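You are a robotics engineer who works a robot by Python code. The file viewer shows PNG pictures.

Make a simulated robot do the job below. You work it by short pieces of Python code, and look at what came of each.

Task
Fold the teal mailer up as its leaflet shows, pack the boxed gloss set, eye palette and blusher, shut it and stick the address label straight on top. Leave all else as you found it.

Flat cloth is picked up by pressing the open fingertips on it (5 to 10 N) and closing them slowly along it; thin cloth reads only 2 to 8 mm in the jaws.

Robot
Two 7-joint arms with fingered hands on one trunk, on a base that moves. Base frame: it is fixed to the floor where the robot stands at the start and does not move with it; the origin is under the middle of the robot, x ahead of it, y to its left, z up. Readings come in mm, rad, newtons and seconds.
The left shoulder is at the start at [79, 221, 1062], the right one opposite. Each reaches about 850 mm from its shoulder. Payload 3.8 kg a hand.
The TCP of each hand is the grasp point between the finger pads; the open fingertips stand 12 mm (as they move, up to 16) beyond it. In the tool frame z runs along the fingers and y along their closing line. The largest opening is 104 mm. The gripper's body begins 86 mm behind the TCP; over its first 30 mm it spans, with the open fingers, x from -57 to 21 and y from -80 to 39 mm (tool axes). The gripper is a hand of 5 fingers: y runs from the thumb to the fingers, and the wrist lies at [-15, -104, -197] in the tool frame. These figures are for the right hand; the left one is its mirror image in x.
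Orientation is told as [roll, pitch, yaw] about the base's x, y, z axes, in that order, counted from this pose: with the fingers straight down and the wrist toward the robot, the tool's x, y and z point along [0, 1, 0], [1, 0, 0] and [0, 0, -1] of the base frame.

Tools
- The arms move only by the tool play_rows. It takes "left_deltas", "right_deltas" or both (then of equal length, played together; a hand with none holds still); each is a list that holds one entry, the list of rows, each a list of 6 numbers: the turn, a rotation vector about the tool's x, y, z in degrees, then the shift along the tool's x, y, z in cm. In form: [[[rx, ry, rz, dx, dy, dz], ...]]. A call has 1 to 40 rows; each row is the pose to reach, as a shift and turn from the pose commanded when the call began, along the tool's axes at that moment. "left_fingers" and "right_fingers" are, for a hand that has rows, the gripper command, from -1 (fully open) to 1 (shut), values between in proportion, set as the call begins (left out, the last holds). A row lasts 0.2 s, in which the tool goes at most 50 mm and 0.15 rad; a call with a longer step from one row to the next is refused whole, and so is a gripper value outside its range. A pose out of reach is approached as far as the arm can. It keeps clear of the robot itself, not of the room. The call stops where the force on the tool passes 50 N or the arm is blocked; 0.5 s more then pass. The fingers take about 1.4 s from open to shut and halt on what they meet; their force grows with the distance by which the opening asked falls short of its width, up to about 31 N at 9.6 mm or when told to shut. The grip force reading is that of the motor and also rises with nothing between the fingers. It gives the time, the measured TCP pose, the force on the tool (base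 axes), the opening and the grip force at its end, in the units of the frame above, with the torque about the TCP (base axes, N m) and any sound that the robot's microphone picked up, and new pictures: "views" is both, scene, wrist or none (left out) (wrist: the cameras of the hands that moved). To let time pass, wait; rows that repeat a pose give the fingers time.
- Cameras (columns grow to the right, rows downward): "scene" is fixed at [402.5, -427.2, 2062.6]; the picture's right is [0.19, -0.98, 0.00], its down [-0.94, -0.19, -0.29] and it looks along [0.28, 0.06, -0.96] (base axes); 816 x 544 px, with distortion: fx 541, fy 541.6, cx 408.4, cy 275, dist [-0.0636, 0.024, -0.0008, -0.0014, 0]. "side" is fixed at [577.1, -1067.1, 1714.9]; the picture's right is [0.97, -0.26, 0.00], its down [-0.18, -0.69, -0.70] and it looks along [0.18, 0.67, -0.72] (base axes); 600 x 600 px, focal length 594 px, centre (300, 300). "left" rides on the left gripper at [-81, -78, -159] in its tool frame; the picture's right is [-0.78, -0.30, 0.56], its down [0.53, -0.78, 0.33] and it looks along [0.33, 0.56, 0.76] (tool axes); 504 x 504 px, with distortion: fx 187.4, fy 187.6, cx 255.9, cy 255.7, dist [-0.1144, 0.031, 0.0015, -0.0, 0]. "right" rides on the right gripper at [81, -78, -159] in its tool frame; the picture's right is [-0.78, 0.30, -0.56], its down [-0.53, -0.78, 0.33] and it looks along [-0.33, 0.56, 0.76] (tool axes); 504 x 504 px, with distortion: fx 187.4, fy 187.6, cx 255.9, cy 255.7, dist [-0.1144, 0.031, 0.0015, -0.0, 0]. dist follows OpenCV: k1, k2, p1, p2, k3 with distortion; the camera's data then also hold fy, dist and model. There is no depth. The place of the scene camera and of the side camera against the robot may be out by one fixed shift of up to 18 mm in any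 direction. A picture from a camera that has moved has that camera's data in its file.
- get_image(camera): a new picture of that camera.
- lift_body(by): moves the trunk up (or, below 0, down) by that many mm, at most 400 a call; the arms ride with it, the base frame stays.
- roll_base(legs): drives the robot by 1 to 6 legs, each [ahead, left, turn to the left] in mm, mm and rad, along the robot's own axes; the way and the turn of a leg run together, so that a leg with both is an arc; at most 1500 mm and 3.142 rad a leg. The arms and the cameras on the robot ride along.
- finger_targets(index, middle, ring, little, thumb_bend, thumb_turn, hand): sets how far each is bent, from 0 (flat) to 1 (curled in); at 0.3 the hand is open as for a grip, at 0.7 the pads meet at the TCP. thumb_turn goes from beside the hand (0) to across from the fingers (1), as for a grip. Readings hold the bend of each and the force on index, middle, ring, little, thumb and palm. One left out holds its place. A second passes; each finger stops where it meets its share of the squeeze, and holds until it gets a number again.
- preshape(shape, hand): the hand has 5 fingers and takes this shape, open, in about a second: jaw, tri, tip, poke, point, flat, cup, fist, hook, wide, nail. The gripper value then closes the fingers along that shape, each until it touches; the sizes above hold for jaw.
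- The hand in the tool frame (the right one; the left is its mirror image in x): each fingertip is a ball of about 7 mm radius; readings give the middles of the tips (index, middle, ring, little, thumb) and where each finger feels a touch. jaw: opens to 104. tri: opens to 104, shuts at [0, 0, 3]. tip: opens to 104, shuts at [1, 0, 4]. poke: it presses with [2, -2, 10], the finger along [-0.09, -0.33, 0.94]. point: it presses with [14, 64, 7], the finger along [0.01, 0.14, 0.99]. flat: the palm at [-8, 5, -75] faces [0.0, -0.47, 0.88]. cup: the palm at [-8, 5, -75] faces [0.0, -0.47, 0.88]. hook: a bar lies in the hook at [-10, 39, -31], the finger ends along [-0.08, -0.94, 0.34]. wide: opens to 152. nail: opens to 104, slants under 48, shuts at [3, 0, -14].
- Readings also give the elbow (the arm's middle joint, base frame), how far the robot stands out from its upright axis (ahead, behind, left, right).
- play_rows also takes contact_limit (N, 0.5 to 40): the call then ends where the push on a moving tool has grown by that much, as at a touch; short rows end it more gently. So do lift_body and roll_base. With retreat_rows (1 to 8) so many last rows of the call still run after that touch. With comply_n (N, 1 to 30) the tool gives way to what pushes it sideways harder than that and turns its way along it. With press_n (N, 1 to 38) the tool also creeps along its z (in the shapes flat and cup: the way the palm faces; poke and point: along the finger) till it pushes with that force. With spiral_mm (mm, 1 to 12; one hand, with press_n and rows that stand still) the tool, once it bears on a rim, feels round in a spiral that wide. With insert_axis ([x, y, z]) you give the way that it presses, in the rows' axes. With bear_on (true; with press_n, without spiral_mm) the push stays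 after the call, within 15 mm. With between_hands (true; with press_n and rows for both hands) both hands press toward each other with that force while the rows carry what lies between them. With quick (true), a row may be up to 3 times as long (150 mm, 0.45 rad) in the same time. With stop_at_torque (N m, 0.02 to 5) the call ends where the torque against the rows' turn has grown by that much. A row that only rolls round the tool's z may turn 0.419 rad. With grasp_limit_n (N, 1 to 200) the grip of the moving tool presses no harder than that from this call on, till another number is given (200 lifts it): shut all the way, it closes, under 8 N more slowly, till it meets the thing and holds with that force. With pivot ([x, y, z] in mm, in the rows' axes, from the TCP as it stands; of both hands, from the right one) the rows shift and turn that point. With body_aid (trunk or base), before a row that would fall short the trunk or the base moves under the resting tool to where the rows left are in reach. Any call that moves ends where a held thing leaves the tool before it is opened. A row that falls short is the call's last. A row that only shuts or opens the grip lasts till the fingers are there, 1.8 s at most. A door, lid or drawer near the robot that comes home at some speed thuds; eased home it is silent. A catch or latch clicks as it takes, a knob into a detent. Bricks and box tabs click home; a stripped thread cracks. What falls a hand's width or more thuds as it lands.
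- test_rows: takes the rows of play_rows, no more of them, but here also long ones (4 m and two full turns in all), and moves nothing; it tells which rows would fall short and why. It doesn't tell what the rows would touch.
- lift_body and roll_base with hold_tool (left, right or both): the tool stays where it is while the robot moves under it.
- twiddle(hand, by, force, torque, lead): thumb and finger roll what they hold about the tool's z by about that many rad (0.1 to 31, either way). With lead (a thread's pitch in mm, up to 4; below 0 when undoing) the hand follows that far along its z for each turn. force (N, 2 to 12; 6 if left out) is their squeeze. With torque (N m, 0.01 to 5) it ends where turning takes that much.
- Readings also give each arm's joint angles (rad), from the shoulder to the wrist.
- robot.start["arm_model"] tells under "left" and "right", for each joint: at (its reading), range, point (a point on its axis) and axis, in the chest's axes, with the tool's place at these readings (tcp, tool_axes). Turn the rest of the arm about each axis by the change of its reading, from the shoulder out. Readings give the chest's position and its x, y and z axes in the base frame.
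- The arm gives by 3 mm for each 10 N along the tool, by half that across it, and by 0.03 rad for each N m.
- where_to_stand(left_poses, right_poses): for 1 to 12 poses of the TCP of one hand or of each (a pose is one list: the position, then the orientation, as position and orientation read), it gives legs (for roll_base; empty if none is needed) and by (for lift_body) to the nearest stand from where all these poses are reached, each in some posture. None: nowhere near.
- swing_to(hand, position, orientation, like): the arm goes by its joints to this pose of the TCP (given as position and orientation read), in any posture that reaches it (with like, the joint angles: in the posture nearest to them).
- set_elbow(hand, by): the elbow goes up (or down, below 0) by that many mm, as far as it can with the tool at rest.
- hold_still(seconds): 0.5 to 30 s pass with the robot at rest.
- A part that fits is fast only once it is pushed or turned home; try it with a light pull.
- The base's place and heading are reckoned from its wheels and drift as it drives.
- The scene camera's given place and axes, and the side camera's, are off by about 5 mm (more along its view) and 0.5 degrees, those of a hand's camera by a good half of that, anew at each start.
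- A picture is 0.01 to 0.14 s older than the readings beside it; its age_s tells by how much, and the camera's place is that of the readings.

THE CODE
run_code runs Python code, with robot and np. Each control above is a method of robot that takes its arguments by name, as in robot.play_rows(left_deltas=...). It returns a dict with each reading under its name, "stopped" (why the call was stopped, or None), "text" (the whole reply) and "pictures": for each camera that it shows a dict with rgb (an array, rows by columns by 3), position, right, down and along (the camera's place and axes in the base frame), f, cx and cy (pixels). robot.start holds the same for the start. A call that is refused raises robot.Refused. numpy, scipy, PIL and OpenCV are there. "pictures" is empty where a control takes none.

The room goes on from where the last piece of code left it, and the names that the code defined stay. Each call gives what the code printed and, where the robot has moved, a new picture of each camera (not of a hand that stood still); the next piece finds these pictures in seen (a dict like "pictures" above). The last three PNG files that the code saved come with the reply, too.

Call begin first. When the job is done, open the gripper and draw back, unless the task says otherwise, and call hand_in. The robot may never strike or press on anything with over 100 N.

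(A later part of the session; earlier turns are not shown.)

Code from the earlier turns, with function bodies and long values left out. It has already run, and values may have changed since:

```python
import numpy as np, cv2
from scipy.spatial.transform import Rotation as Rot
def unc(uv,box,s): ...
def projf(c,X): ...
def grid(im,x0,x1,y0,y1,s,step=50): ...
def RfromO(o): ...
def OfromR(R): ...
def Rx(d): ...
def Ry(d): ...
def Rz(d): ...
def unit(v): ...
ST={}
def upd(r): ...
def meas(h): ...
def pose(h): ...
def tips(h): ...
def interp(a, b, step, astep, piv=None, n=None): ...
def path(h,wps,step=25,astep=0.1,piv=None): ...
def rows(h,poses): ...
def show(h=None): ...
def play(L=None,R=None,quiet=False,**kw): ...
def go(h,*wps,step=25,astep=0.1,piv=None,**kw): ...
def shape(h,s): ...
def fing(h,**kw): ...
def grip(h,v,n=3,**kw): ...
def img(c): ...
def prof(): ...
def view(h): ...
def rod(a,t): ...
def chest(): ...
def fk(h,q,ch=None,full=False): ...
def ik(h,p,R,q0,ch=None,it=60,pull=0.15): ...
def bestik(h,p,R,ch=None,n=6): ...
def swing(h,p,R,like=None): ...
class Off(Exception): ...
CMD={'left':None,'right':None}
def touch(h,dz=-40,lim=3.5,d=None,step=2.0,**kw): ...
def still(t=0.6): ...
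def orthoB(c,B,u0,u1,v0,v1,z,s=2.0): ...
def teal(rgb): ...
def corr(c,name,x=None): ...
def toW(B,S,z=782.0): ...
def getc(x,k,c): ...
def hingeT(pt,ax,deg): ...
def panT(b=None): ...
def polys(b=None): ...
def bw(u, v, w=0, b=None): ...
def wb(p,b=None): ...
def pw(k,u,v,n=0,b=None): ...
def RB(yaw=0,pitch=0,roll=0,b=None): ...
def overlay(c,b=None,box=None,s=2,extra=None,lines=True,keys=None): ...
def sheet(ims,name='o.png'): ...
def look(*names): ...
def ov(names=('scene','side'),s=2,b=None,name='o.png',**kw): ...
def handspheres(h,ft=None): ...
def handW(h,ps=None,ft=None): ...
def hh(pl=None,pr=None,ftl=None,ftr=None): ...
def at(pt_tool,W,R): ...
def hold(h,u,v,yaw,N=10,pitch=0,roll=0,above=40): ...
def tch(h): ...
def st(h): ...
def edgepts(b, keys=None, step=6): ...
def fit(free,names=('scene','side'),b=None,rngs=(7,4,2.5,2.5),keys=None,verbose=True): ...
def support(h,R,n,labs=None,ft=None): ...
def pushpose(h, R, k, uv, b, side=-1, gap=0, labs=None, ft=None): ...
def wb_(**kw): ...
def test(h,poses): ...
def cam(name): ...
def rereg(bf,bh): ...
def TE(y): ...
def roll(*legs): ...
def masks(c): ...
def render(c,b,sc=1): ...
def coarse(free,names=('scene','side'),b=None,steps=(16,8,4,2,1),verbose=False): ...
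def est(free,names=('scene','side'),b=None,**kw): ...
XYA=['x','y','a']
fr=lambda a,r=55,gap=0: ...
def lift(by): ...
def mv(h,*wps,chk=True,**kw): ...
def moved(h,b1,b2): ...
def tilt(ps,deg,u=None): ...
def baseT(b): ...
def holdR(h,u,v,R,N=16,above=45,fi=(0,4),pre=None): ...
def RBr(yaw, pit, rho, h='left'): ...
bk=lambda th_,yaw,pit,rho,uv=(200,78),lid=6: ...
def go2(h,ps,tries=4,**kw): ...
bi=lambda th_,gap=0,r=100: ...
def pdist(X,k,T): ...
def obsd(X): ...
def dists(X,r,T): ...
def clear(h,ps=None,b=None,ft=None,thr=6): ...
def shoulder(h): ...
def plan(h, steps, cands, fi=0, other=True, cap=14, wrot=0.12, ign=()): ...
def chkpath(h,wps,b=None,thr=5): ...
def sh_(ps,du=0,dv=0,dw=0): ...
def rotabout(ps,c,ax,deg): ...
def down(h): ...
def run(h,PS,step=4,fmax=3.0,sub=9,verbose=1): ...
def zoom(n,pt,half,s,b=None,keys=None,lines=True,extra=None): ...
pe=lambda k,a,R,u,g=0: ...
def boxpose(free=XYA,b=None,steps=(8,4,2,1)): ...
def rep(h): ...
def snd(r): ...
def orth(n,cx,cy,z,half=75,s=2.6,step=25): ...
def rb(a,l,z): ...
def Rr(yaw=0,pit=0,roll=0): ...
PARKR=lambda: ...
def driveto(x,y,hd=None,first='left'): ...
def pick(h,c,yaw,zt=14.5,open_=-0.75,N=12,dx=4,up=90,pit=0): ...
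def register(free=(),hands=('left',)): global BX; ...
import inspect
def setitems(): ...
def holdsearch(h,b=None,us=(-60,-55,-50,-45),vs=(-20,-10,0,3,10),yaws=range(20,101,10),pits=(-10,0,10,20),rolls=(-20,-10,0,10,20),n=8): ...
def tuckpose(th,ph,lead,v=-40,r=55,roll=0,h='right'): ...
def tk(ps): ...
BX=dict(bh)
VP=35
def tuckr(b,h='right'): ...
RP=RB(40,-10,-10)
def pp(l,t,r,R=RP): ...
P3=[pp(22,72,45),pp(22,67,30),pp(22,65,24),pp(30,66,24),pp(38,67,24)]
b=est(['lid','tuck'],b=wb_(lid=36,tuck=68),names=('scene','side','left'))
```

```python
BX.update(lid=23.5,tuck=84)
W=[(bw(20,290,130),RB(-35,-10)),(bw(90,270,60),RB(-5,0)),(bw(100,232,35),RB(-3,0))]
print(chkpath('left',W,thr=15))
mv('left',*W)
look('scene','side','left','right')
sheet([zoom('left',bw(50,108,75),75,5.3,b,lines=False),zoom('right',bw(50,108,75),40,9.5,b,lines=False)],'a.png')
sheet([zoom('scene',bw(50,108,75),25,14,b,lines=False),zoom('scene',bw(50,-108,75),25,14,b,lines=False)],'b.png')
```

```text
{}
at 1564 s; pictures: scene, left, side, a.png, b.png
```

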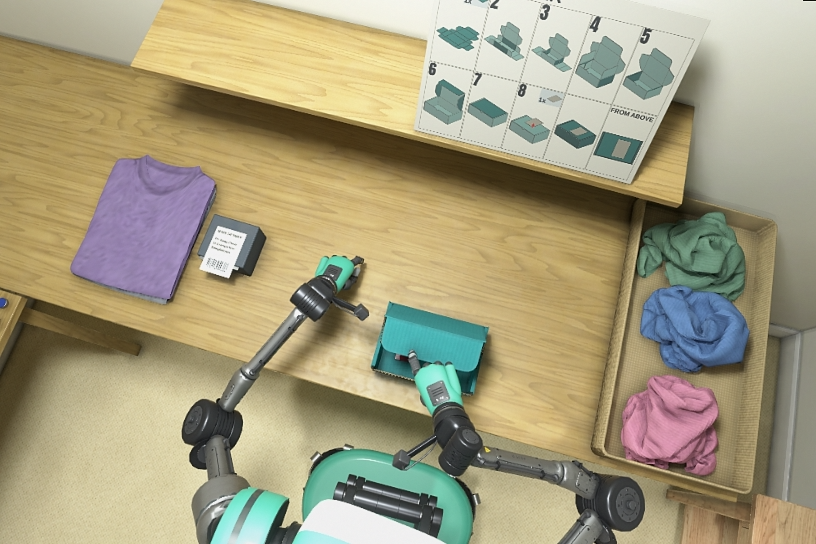

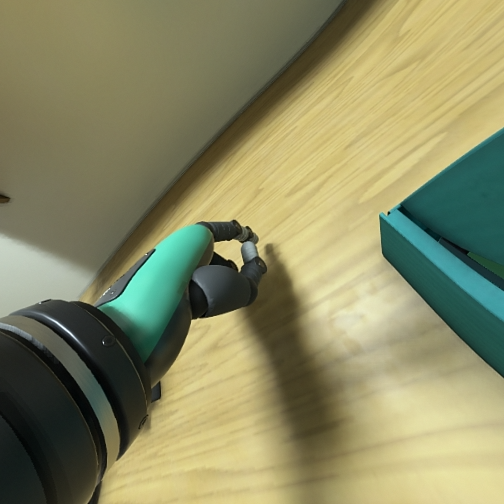

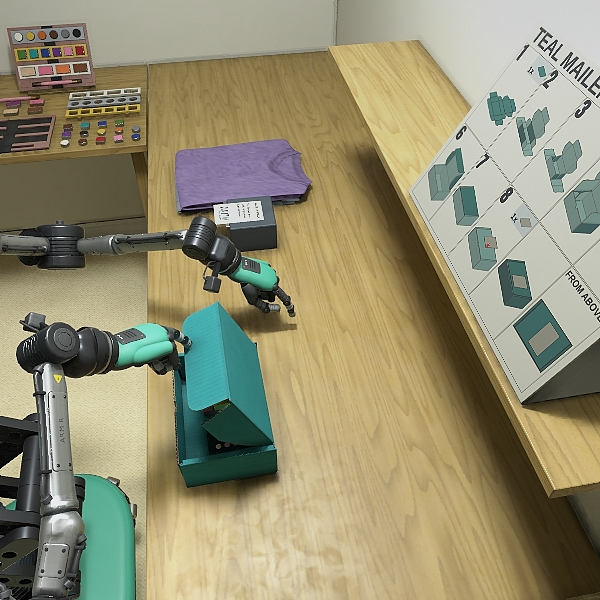

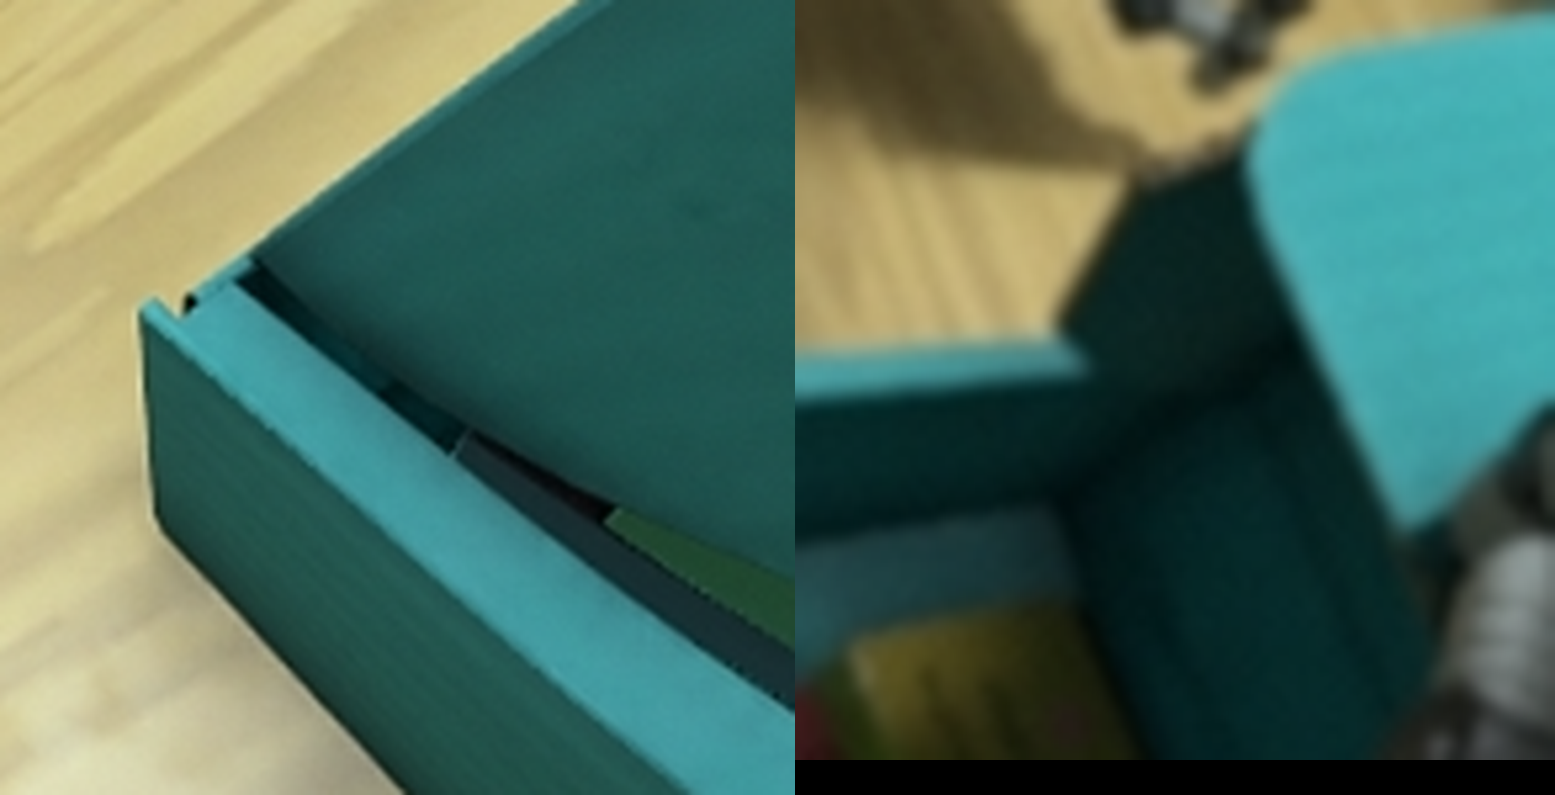

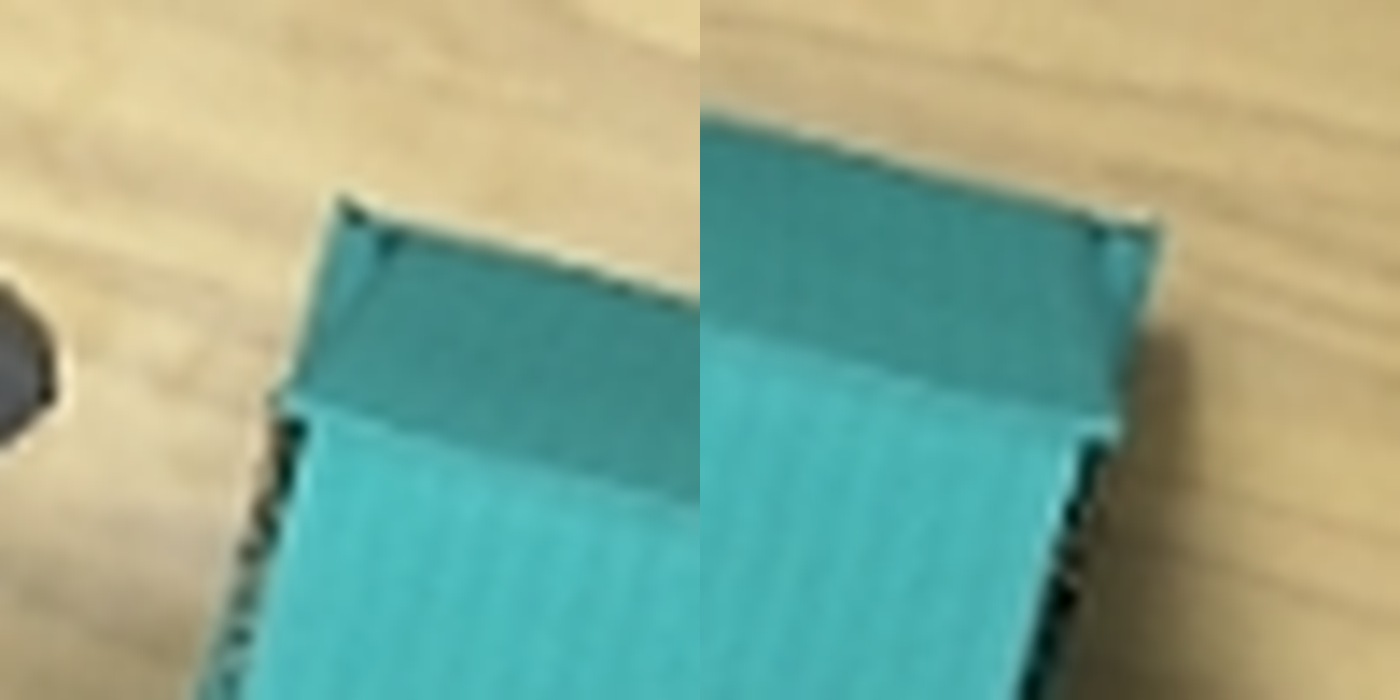

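```python
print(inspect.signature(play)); show(); print(ST['right_elbow'])
RL=RB(-85,-25,0); RR_=RB(15,-20,-15)
def lp(l,s=125,v=60,gap=0,b=None): return pushpose('left',RL,'lid',(152.8+s,v),dict(b or BX,lid=l),labs=['t0'],gap=gap)
def rp(l,t,r=52,v=20,gap=0,b=None): return pushpose('right',RR_,'tuck',(305+r,v),dict(b or BX,lid=l,tuck=t),labs=['t0'],gap=gap)
sc2=[(24,80),(30,85),(30,100),(40,100),(50,100),(58,102),(66,102)]
qL=ST['left_joint angles']; qR=ST['right_joint angles']
for l,t in sc2:
    bb=wb_(lid=l,tuck=t); a,c=lp(l),rp(l,t); qL,e1,m1=ik('left',*a,qL); qR,e2,m2=ik('right',*c,qR)
    print(l,t,clear('left',a,bb,thr=8),clear('right',c,bb,thr=8),hh(pl=a,pr=c)[0],round(e1),round(m1),round(e2),round(m2),np.round(np.degrees(qR)))
print(test('right',path('right',[rp(*s) for s in sc2],50,0.2)).split('\n')[0])
W=[(bw(60,280,130),RB(-35,-10)),(bw(50,260,220),RB(-75,-20)),lp(23.5,gap=25)]
print(chkpath('left',W,thr=15)); print(test('left',path('left',W+[lp(s[0]) for s in sc2],70,0.25)).split('\n')[0])
```

```text
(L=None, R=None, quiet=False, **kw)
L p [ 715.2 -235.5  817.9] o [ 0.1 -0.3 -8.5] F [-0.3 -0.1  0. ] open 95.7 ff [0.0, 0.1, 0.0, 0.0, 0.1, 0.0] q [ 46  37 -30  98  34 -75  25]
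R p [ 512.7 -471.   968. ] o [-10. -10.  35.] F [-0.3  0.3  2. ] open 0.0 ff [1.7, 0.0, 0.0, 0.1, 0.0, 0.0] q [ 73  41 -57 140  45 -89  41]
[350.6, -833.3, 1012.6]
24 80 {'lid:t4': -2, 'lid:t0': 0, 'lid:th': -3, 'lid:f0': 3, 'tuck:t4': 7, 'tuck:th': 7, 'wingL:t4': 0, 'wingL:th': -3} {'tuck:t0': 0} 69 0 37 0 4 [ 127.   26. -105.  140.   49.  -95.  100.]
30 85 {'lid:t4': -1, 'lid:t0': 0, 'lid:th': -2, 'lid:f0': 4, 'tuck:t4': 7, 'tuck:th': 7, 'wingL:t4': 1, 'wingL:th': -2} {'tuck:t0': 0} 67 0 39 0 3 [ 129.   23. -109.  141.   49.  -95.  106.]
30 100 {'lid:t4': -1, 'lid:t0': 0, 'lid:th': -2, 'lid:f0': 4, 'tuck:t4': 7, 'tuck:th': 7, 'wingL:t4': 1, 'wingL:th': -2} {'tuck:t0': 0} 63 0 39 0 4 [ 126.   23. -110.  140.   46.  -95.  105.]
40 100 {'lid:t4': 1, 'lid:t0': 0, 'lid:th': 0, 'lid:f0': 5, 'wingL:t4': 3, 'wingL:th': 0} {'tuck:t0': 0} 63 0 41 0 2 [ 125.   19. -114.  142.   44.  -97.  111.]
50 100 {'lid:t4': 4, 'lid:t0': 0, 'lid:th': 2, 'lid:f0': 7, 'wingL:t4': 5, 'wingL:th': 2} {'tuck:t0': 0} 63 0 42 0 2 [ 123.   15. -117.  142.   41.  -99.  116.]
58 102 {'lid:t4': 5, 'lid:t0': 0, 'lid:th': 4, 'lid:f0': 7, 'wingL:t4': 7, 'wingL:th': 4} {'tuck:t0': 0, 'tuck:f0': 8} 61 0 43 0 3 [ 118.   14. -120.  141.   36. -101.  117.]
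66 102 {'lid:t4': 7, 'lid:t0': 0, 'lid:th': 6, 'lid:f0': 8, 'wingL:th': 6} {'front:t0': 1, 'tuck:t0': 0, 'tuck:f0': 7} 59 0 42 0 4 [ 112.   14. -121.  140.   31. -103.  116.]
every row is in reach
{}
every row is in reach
at 1564 s; pictures: scene, side
```

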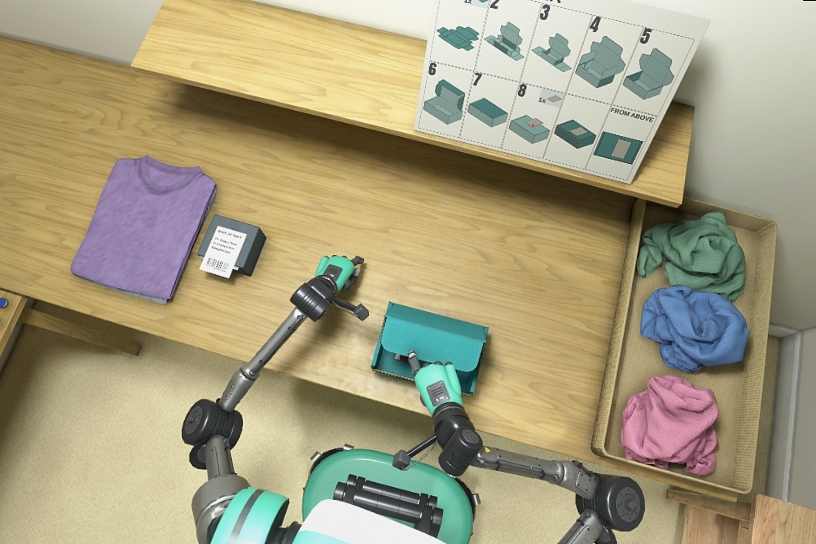

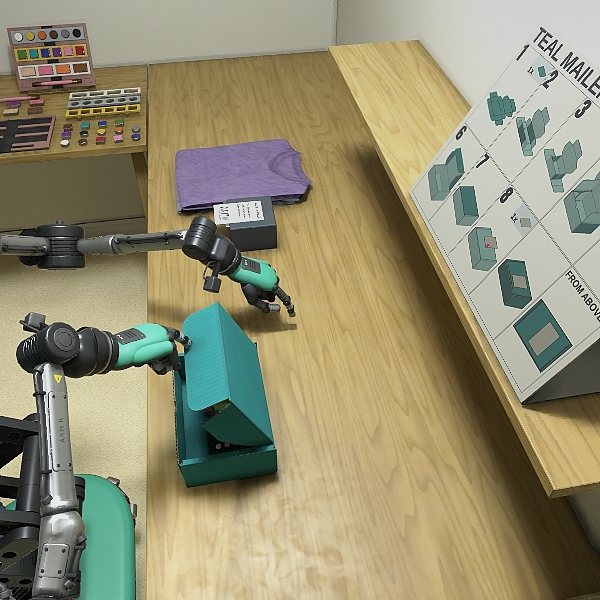

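```python
r=upd(robot.lift_body(by=60,hold_tool='right')); CMD['right']=CMD['left']=None
print(r['stopped']); show()
shl=shoulder('left'); res=[]
for y in (-105,-90,-75):
  for p in (5,-5,-15,-25):
    for rl in (-30,-20,-10,0):
        RL=RB(y,p,rl); m=99; wd=0
        for l in (24,45,70,90):
            a=lp(l); c={k:d for k,d in clear('left',a,wb_(lid=l,tuck=100),thr=20).items() if k[-2:] not in('t0','f0')}
            m=min([m,20]+list(c.values())); wd=max(wd,np.linalg.norm(a[0]+RL@[15,-104,-197]-shl))
        res.append((m,round(wd),y,p,rl))
for x in sorted([x for x in res if x[1]<575],reverse=True)[:8]: print(x)
```

```text
None
L p [ 717.  -238.9  876.1] o [ 0.1 -0.2 -8.5] F [0.7 0.5 0.3] open 95.7 ff [0.0, 0.0, 0.0, 0.1, 0.0, 0.0] q [ 41  29 -25  91  29 -76  18]
R p [ 512.6 -472.1  967.7] o [-9.7 -9.7 35.1] F [-1.2 -0.4  1.8] open 0.0 ff [1.6, 0.0, 0.1, 0.0, 0.0, 0.1] q [ 63  44 -65 136  35 -78  41]
(16, 566, -105, 5, 0)
(13, 562, -90, 5, -10)
(11, 563, -90, -5, -10)
(10, 552, -75, 5, -20)
(9, 528, -90, 5, 0)
(8, 567, -90, -15, -10)
(6, 529, -90, -5, 0)
(6, 521, -75, 5, -10)
at 1566 s; pictures: scene, left, side
```

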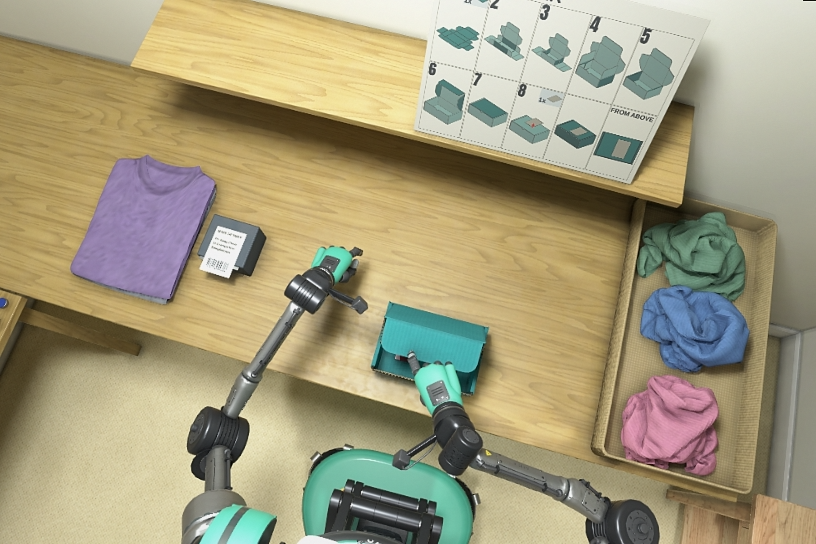

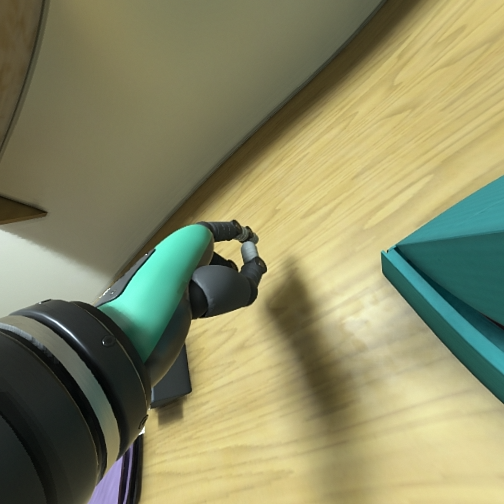

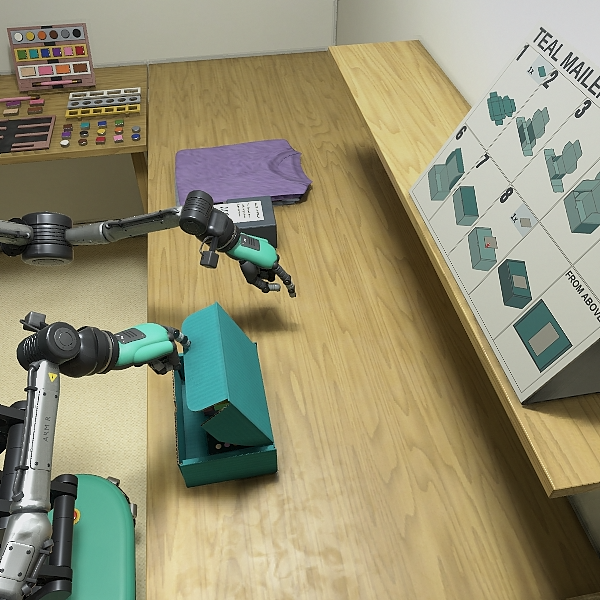

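```python
RL=RB(-92,0,-8); RR_=RB(25,-15,-15)
W=[(bw(70,280,150),RB(-35,-5)),(bw(60,250,230),RB(-75,-5)),sh_(lp(23.5,gap=25),0,40,15),lp(23.5,gap=15)]
print(chkpath('left',W,thr=12), [hh(pl=w)[0] for w in W])
mv('left',*W)
def kin(b=None):
    b=b or BX; B=np.radians(b['back']); H=np.array([77.8+75*np.cos(B),75*np.sin(B)])
    cl=wb(tips('left')[0])[[0,2]]-H; D=np.linalg.norm(cl); ph=np.arctan2(-cl[0],cl[1])+np.arcsin(8.2/D)
    E=H+152.2*np.array([-np.sin(ph),np.cos(ph)]); cr=wb(tips('right')[0])[[0,2]]-E; D2=np.linalg.norm(cr)
    ta=np.arctan2(-cr[0],cr[1])%(2*np.pi)+np.arcsin(8.2/D2); tip=E+71*np.array([-np.sin(ta),np.cos(ta)])
    return dict(phi=round(np.degrees(ph),1),s=round(D),th=round(np.degrees(ta-ph),1),r=round(D2),tip=np.round(tip).tolist())
def two(a,c,sub=7,fmax=5.5):
    pL,pR=pose('left'),pose('right'); pl=np.array(ST['left_fingertips'][0]); pr=np.array(ST['right_fingertips'][0])
    n=int(np.ceil(max(np.linalg.norm(a[0]+a[1]@pl-pL[0]-pL[1]@pl),np.linalg.norm(c[0]+c[1]@pr-pR[0]-pR[1]@pr),np.linalg.norm(c[0]-pR[0])/2,1)/4))
    def ip(p0,p1,t,pv):
        R=(Rot.from_matrix(p0[1])*Rot.from_rotvec(t*(Rot.from_matrix(p0[1]).inv()*Rot.from_matrix(p1[1])).as_rotvec())).as_matrix()
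        return ((p0[0]+p0[1]@pv)*(1-t)+(p1[0]+p1[1]@pv)*t-R@pv,R)
    ts=np.linspace(0,1,n+1)[1:]
    for i in range(0,n,3):
        r=play(L=[ip(pL,a,t,pl) for t in ts[i:i+3]],R=[ip(pR,c,t,pr) for t in ts[i:i+3]],quiet=True)
        fl,fr=max(ST['left_finger forces']),max(ST['right_finger forces'])
        bad=fl>fmax or fr>fmax or (r['stopped'] and 'held thing' not in r['stopped'])
        if bad: break
    print(kin(),'L',ST['left_finger forces'][0],ST['left_finger forces'][4],'R',ST['right_finger forces'][0],ST['right_finger forces'][4],'HALT '+str(r['stopped']) if bad else '',r.get('heard') or '')
    return not bad
run('left',[lp(23.5,gap=4),lp(25)]); print(kin())
two(lp(28),rp(28,82,v=28)) and two(lp(32),rp(32,84,v=25))
look('scene','side','left','right')
b=est(XYA+['lid','tuck'],b=wb_(lid=32,tuck=84))
sheet([zoom('side',bw(0,0,120),120,3,b),zoom('scene',bw(0,0,120),90,4,b)],'a.png')
```

```text
{} [217, 179, 109, 81]
  [ 36.  61. 194.] {} 
  [ 29.  60. 192.] {0: (1.3, [24, 55, 186])} 
{'phi': np.float64(26.0), 's': 126, 'th': np.float64(87.6), 'r': 59, 'tip': [-55.0, 183.0]}
Traceback (most recent call last):
  File "code146", line 26, in <module>
    two(lp(28),rp(28,82,v=28)) and two(lp(32),rp(32,84,v=25))
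    ~~~^^^^^^^^^^^^^^^^^^^^^^^
  File "code146", line 19, in two
    r=play(L=[ip(pL,a,t,pl) for t in ts[i:i+3]],R=[ip(pR,c,t,pr) for t in ts[i:i+3]],quiet=True)
Refused: row 1 steps farther than a row can; nothing moved
at 1572 s; pictures: scene, right, left, side
```

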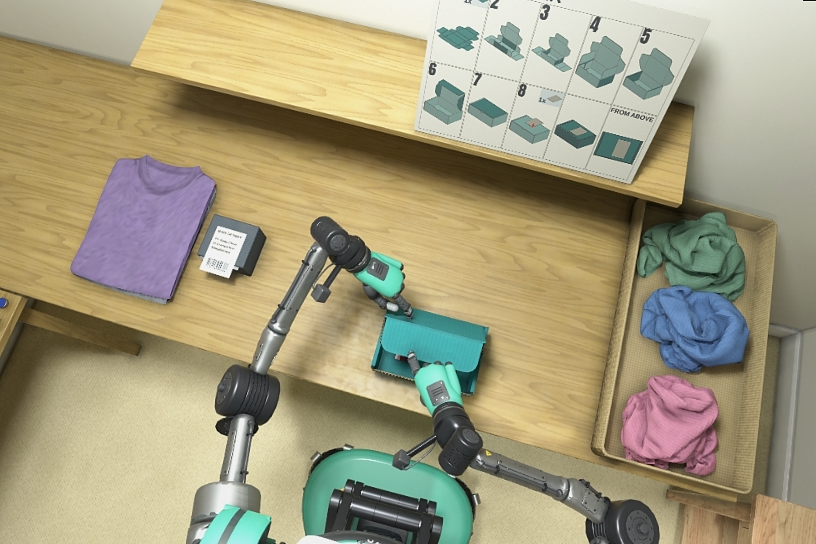

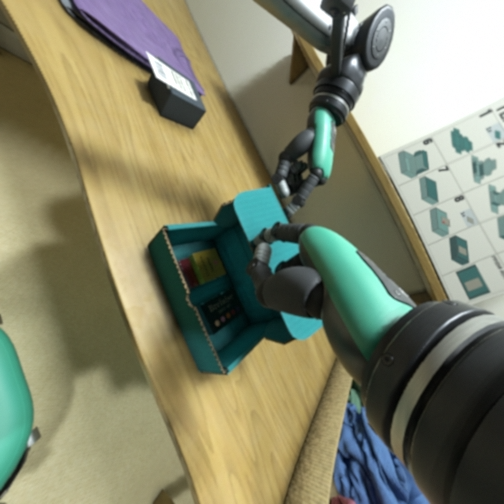

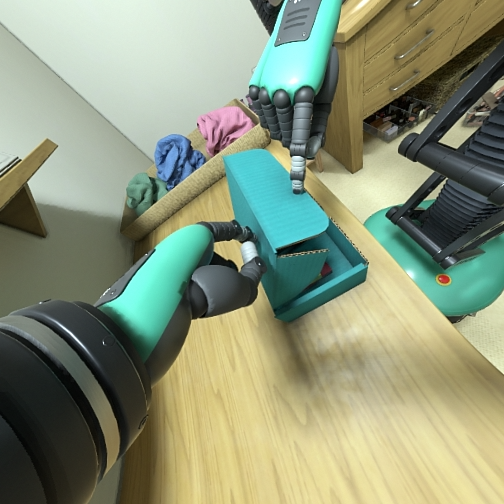

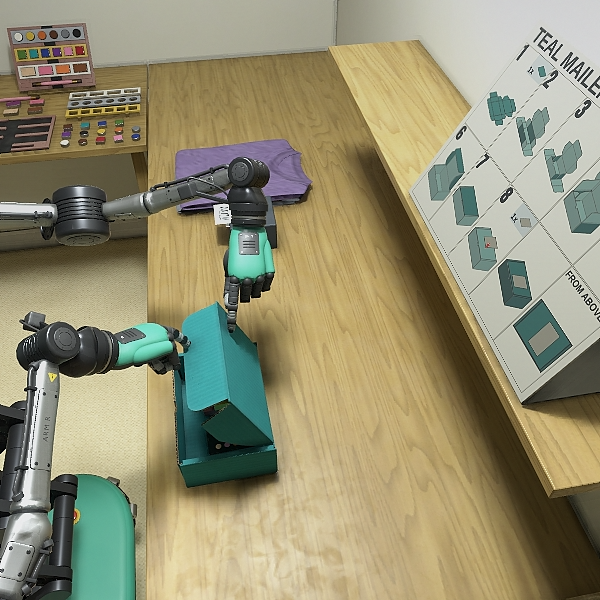

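```python
def two(a,c,fmax=5.5):
    pL,pR=pose('left'),pose('right'); pl=np.array(ST['left_fingertips'][0]); pr=np.array(ST['right_fingertips'][0])
    ang=max((Rot.from_matrix(x[1]).inv()*Rot.from_matrix(y[1])).magnitude() for x,y in((pL,a),(pR,c)))
    n=int(np.ceil(max(np.linalg.norm(a[0]+a[1]@pl-pL[0]-pL[1]@pl)/4,np.linalg.norm(c[0]+c[1]@pr-pR[0]-pR[1]@pr)/4,ang/0.04,1)))
    def ip(p0,p1,t,pv):
        R=(Rot.from_matrix(p0[1])*Rot.from_rotvec(t*(Rot.from_matrix(p0[1]).inv()*Rot.from_matrix(p1[1])).as_rotvec())).as_matrix()
        return ((p0[0]+p0[1]@pv)*(1-t)+(p1[0]+p1[1]@pv)*t-R@pv,R)
    ts=np.linspace(0,1,n+1)[1:]
    for i in range(0,n,3):
        r=play(L=[ip(pL,a,t,pl) for t in ts[i:i+3]],R=[ip(pR,c,t,pr) for t in ts[i:i+3]],quiet=True)
        fl,fr=max(ST['left_finger forces']),max(ST['right_finger forces'])
        bad=fl>fmax or fr>fmax or (r['stopped'] and 'held thing' not in r['stopped'])
        if bad: break
    print({k:(float(v) if k!='tip' else v) for k,v in kin().items()},'L',ST['left_finger forces'][0],ST['left_finger forces'][4],'R',ST['right_finger forces'][0],ST['right_finger forces'][4],'HALT '+str(r['stopped']) if bad else '',r.get('heard') or '')
    return not bad
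two(lp(28),rp(28,86,v=28)) and two(lp(32),rp(32,86,v=25))
look('scene','side','left','right')
b=est(XYA+['lid','tuck'],b=wb_(lid=32,tuck=84))
sheet([zoom('side',bw(0,0,120),120,3,b),zoom('left',bw(0,0,120),100,3.6,b)],'a.png')
```

```text
{'phi': 28.8, 's': 125.0, 'th': 85.8, 'r': 52.0, 'tip': [-61.0, 179.0]} L 1.2 0.0 R 1.3 0.0  
{'phi': 32.6, 's': 125.0, 'th': 87.1, 'r': 54.0, 'tip': [-67.0, 168.0]} L 0.0 0.1 R 2.2 0.1  
fit {'x': 596.7, 'y': -460.4, 'a': -4.9, 'lid': (31.2, 86), 'tuck': (82.7, 19)} n 498 med 0.25
at 1577 s; pictures: scene, right, left, side, a.png
```

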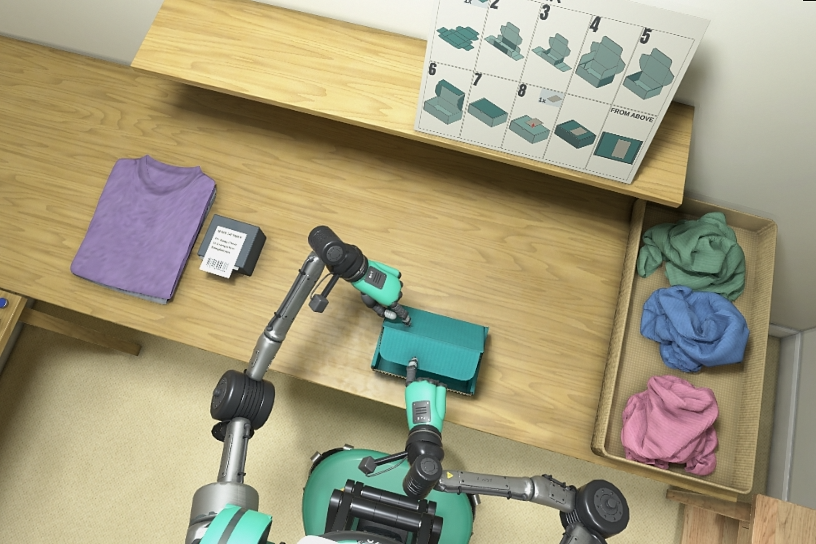

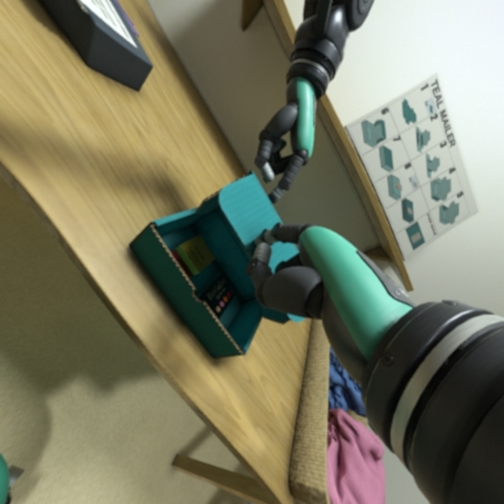

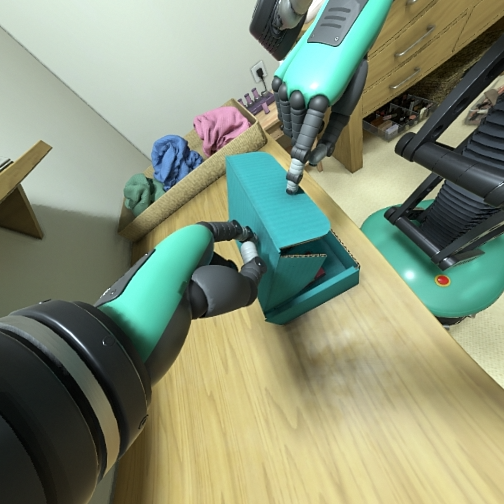

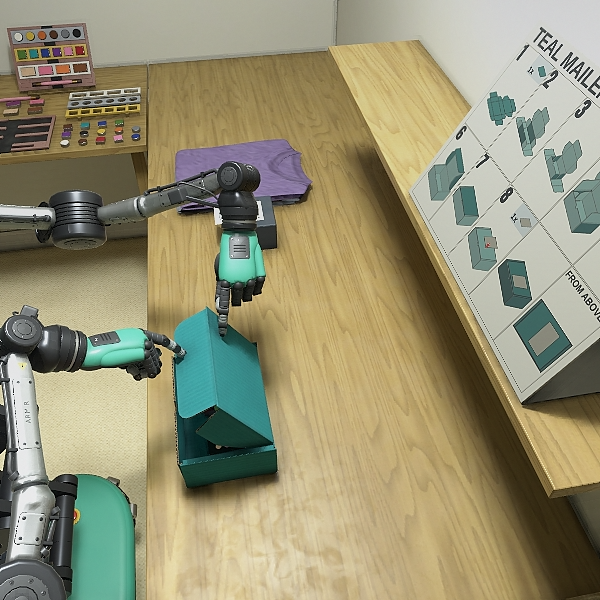

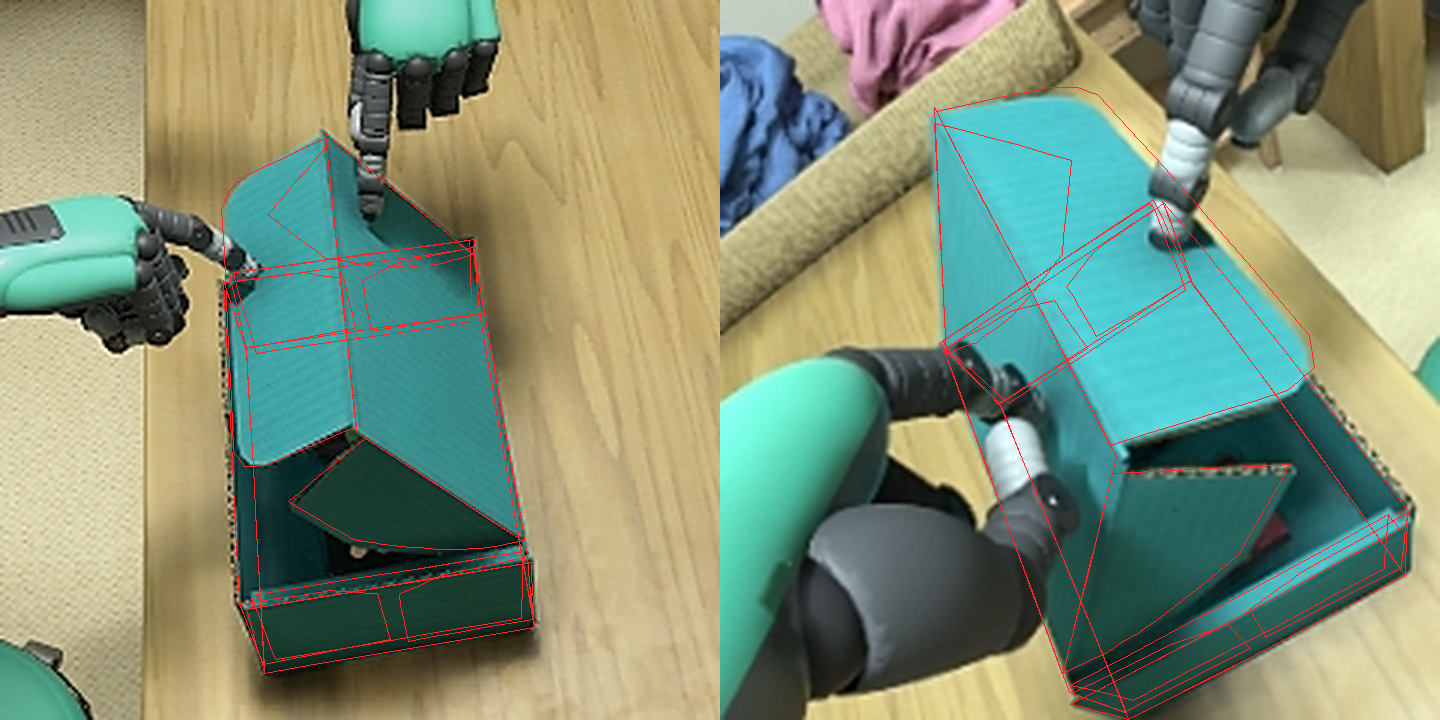

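```python
BX.update(x=597.0,y=-460.6)
for l,t in [(33,94),(34,102),(40,101.5),(46,101.5),(52,101.5)]:
    if not two(lp(l),rp(l,t,v=25)): break
look('scene','side','left','right')
b=est(XYA+['lid','tuck'],b=wb_(lid=52,tuck=102))
print(kin(b))
sheet([zoom('side',bw(0,0,120),120,3,b),zoom('left',bw(-30,0,120),110,3.3,b)],'a.png')
```

```text
{'phi': 33.9, 's': 128.0, 'th': 93.5, 'r': 52.0, 'tip': [-65.0, 158.0]} L 0.0 0.0 R 3.0 0.0  
{'phi': 35.2, 's': 124.0, 'th': 100.6, 'r': 55.0, 'tip': [-61.0, 149.0]} L 0.0 0.1 R 3.2 0.0  
{'phi': 41.2, 's': 125.0, 'th': 101.9, 'r': 52.0, 'tip': [-66.0, 133.0]} L 1.2 0.0 R 3.0 0.0  
{'phi': 45.7, 's': 124.0, 'th': 102.1, 'r': 55.0, 'tip': [-70.0, 121.0]} L 0.1 0.1 R 2.0 0.0  
{'phi': 53.1, 's': 127.0, 'th': 98.1, 'r': 54.0, 'tip': [-79.0, 104.0]} L 1.3 0.0 R 2.5 0.0  
fit {'x': 597.2, 'y': -460.4, 'a': -4.8, 'lid': (50.7, 86), 'tuck': (98.9, 37)} n 514 med 0.25
{'phi': np.float64(53.1), 's': 127, 'th': np.float64(98.1), 'r': 54, 'tip': [-79.0, 104.0]}
at 1585 s; pictures: scene, right, left, side, a.png
```

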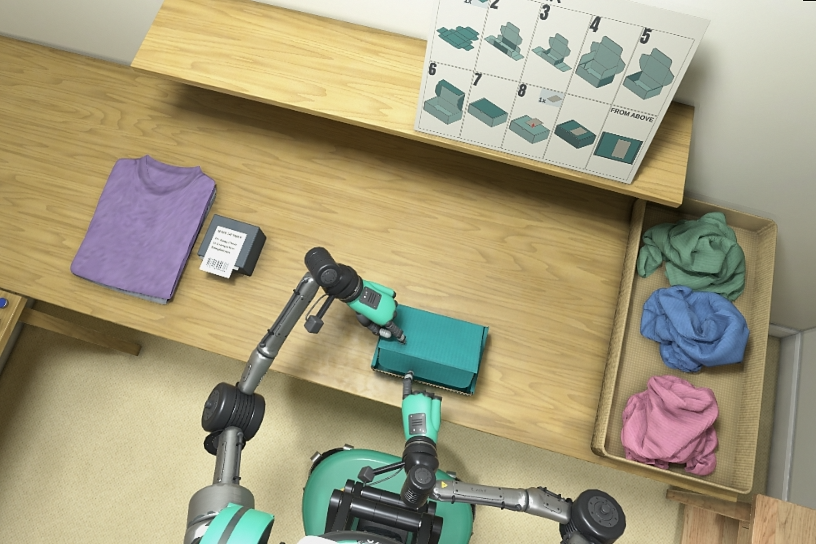

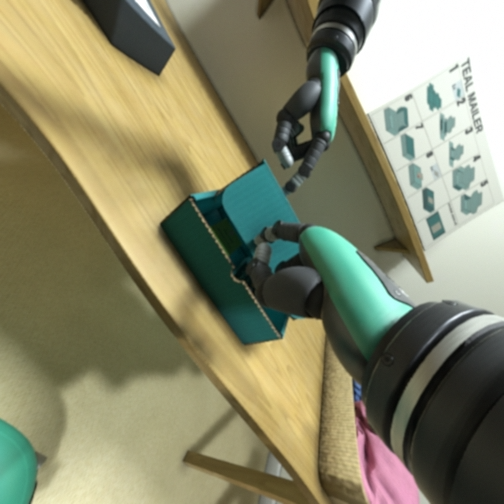

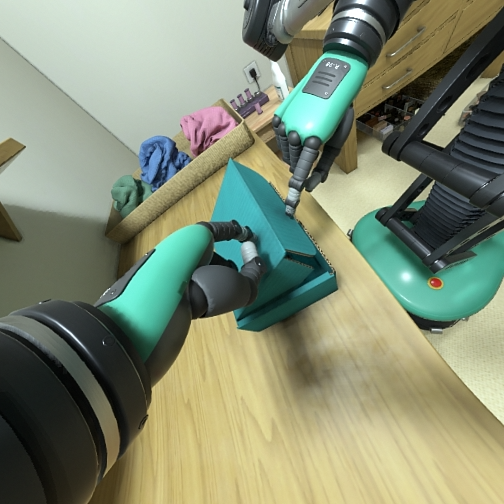

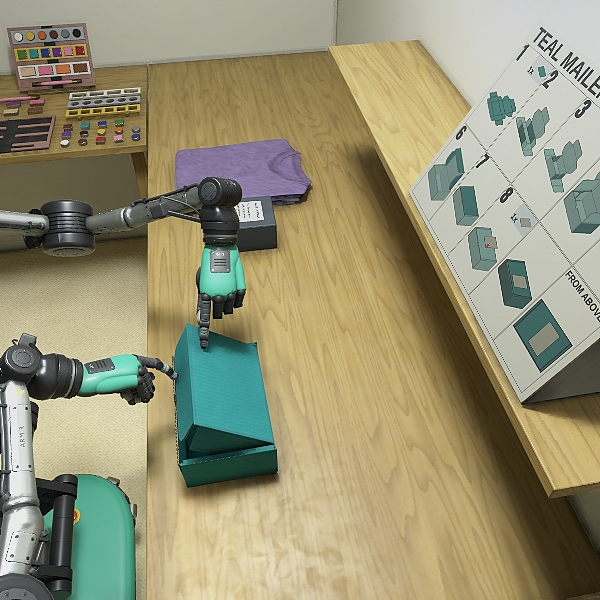

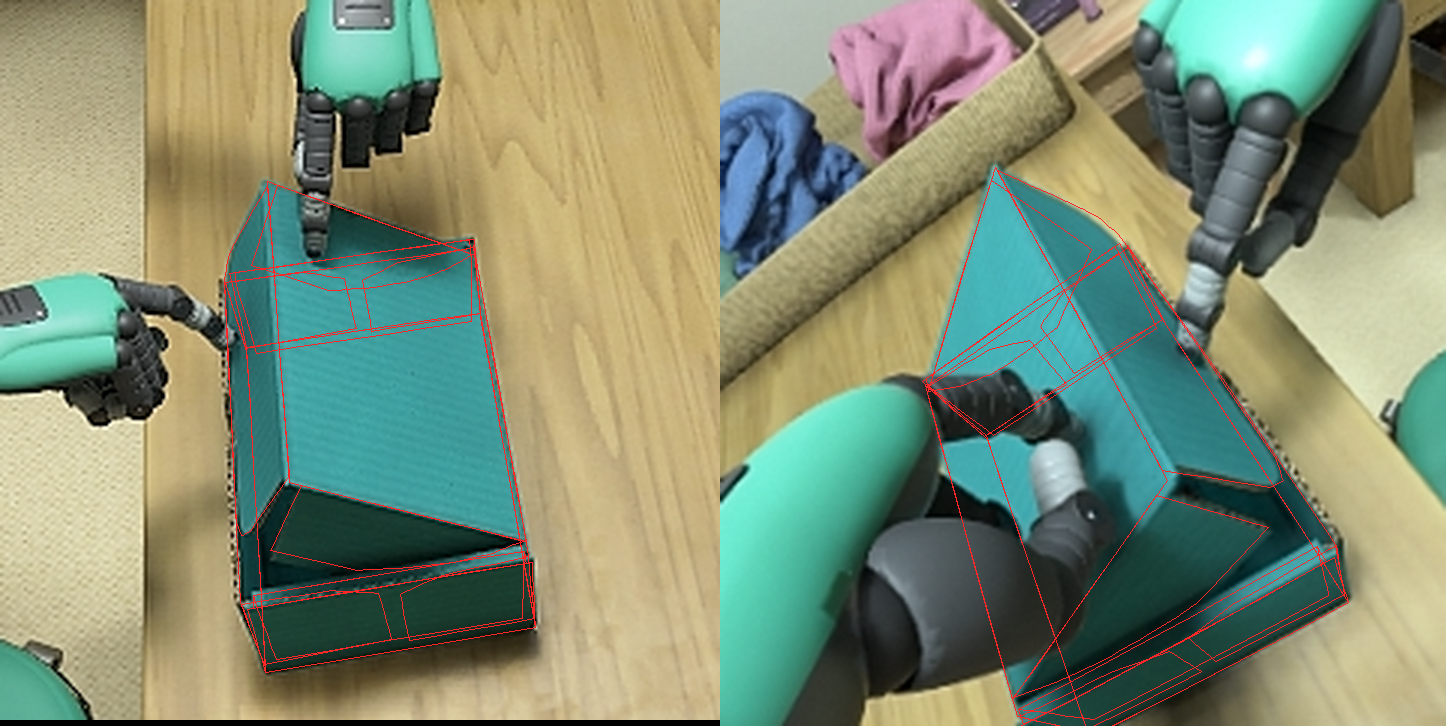

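```python
for l,t,r_ in [(55,104,51),(58,104.5,50),(61,104.5,49)]:
    if not two(lp(l),rp(l,t,r=r_,v=25)): break
look('scene','side','left','right')
b=est(XYA+['lid','tuck'],b=wb_(lid=61,tuck=104))
print(kin(b))
sheet([zoom('side',bw(-70,-60,90),60,6,b,lines=False),zoom('right',bw(-75,60,80),55,6.5,b,lines=False)],'a.png')
```

```text
{'phi': 56.4, 's': 125.0, 'th': 104.8, 'r': 50.0, 'tip': [-73.0, 92.0]} L 1.1 0.0 R 2.5 0.1  
{'phi': 57.6, 's': 126.0, 'th': 106.8, 'r': 53.0, 'tip': [-71.0, 88.0]} L 1.2 0.0 R 2.1 0.0  
{'phi': 62.4, 's': 124.0, 'th': 101.5, 'r': 47.0, 'tip': [-78.0, 77.0]} L 1.2 0.1 R 1.5 0.1  
fit {'x': 599.1, 'y': -460.8, 'a': -4.6, 'lid': (60.0, 86), 'tuck': (99.1, 36)} n 523 med 0.28
{'phi': np.float64(62.4), 's': 124, 'th': np.float64(101.5), 'r': 47, 'tip': [-78.0, 77.0]}
at 1588 s; pictures: scene, right, left, side, a.png
```

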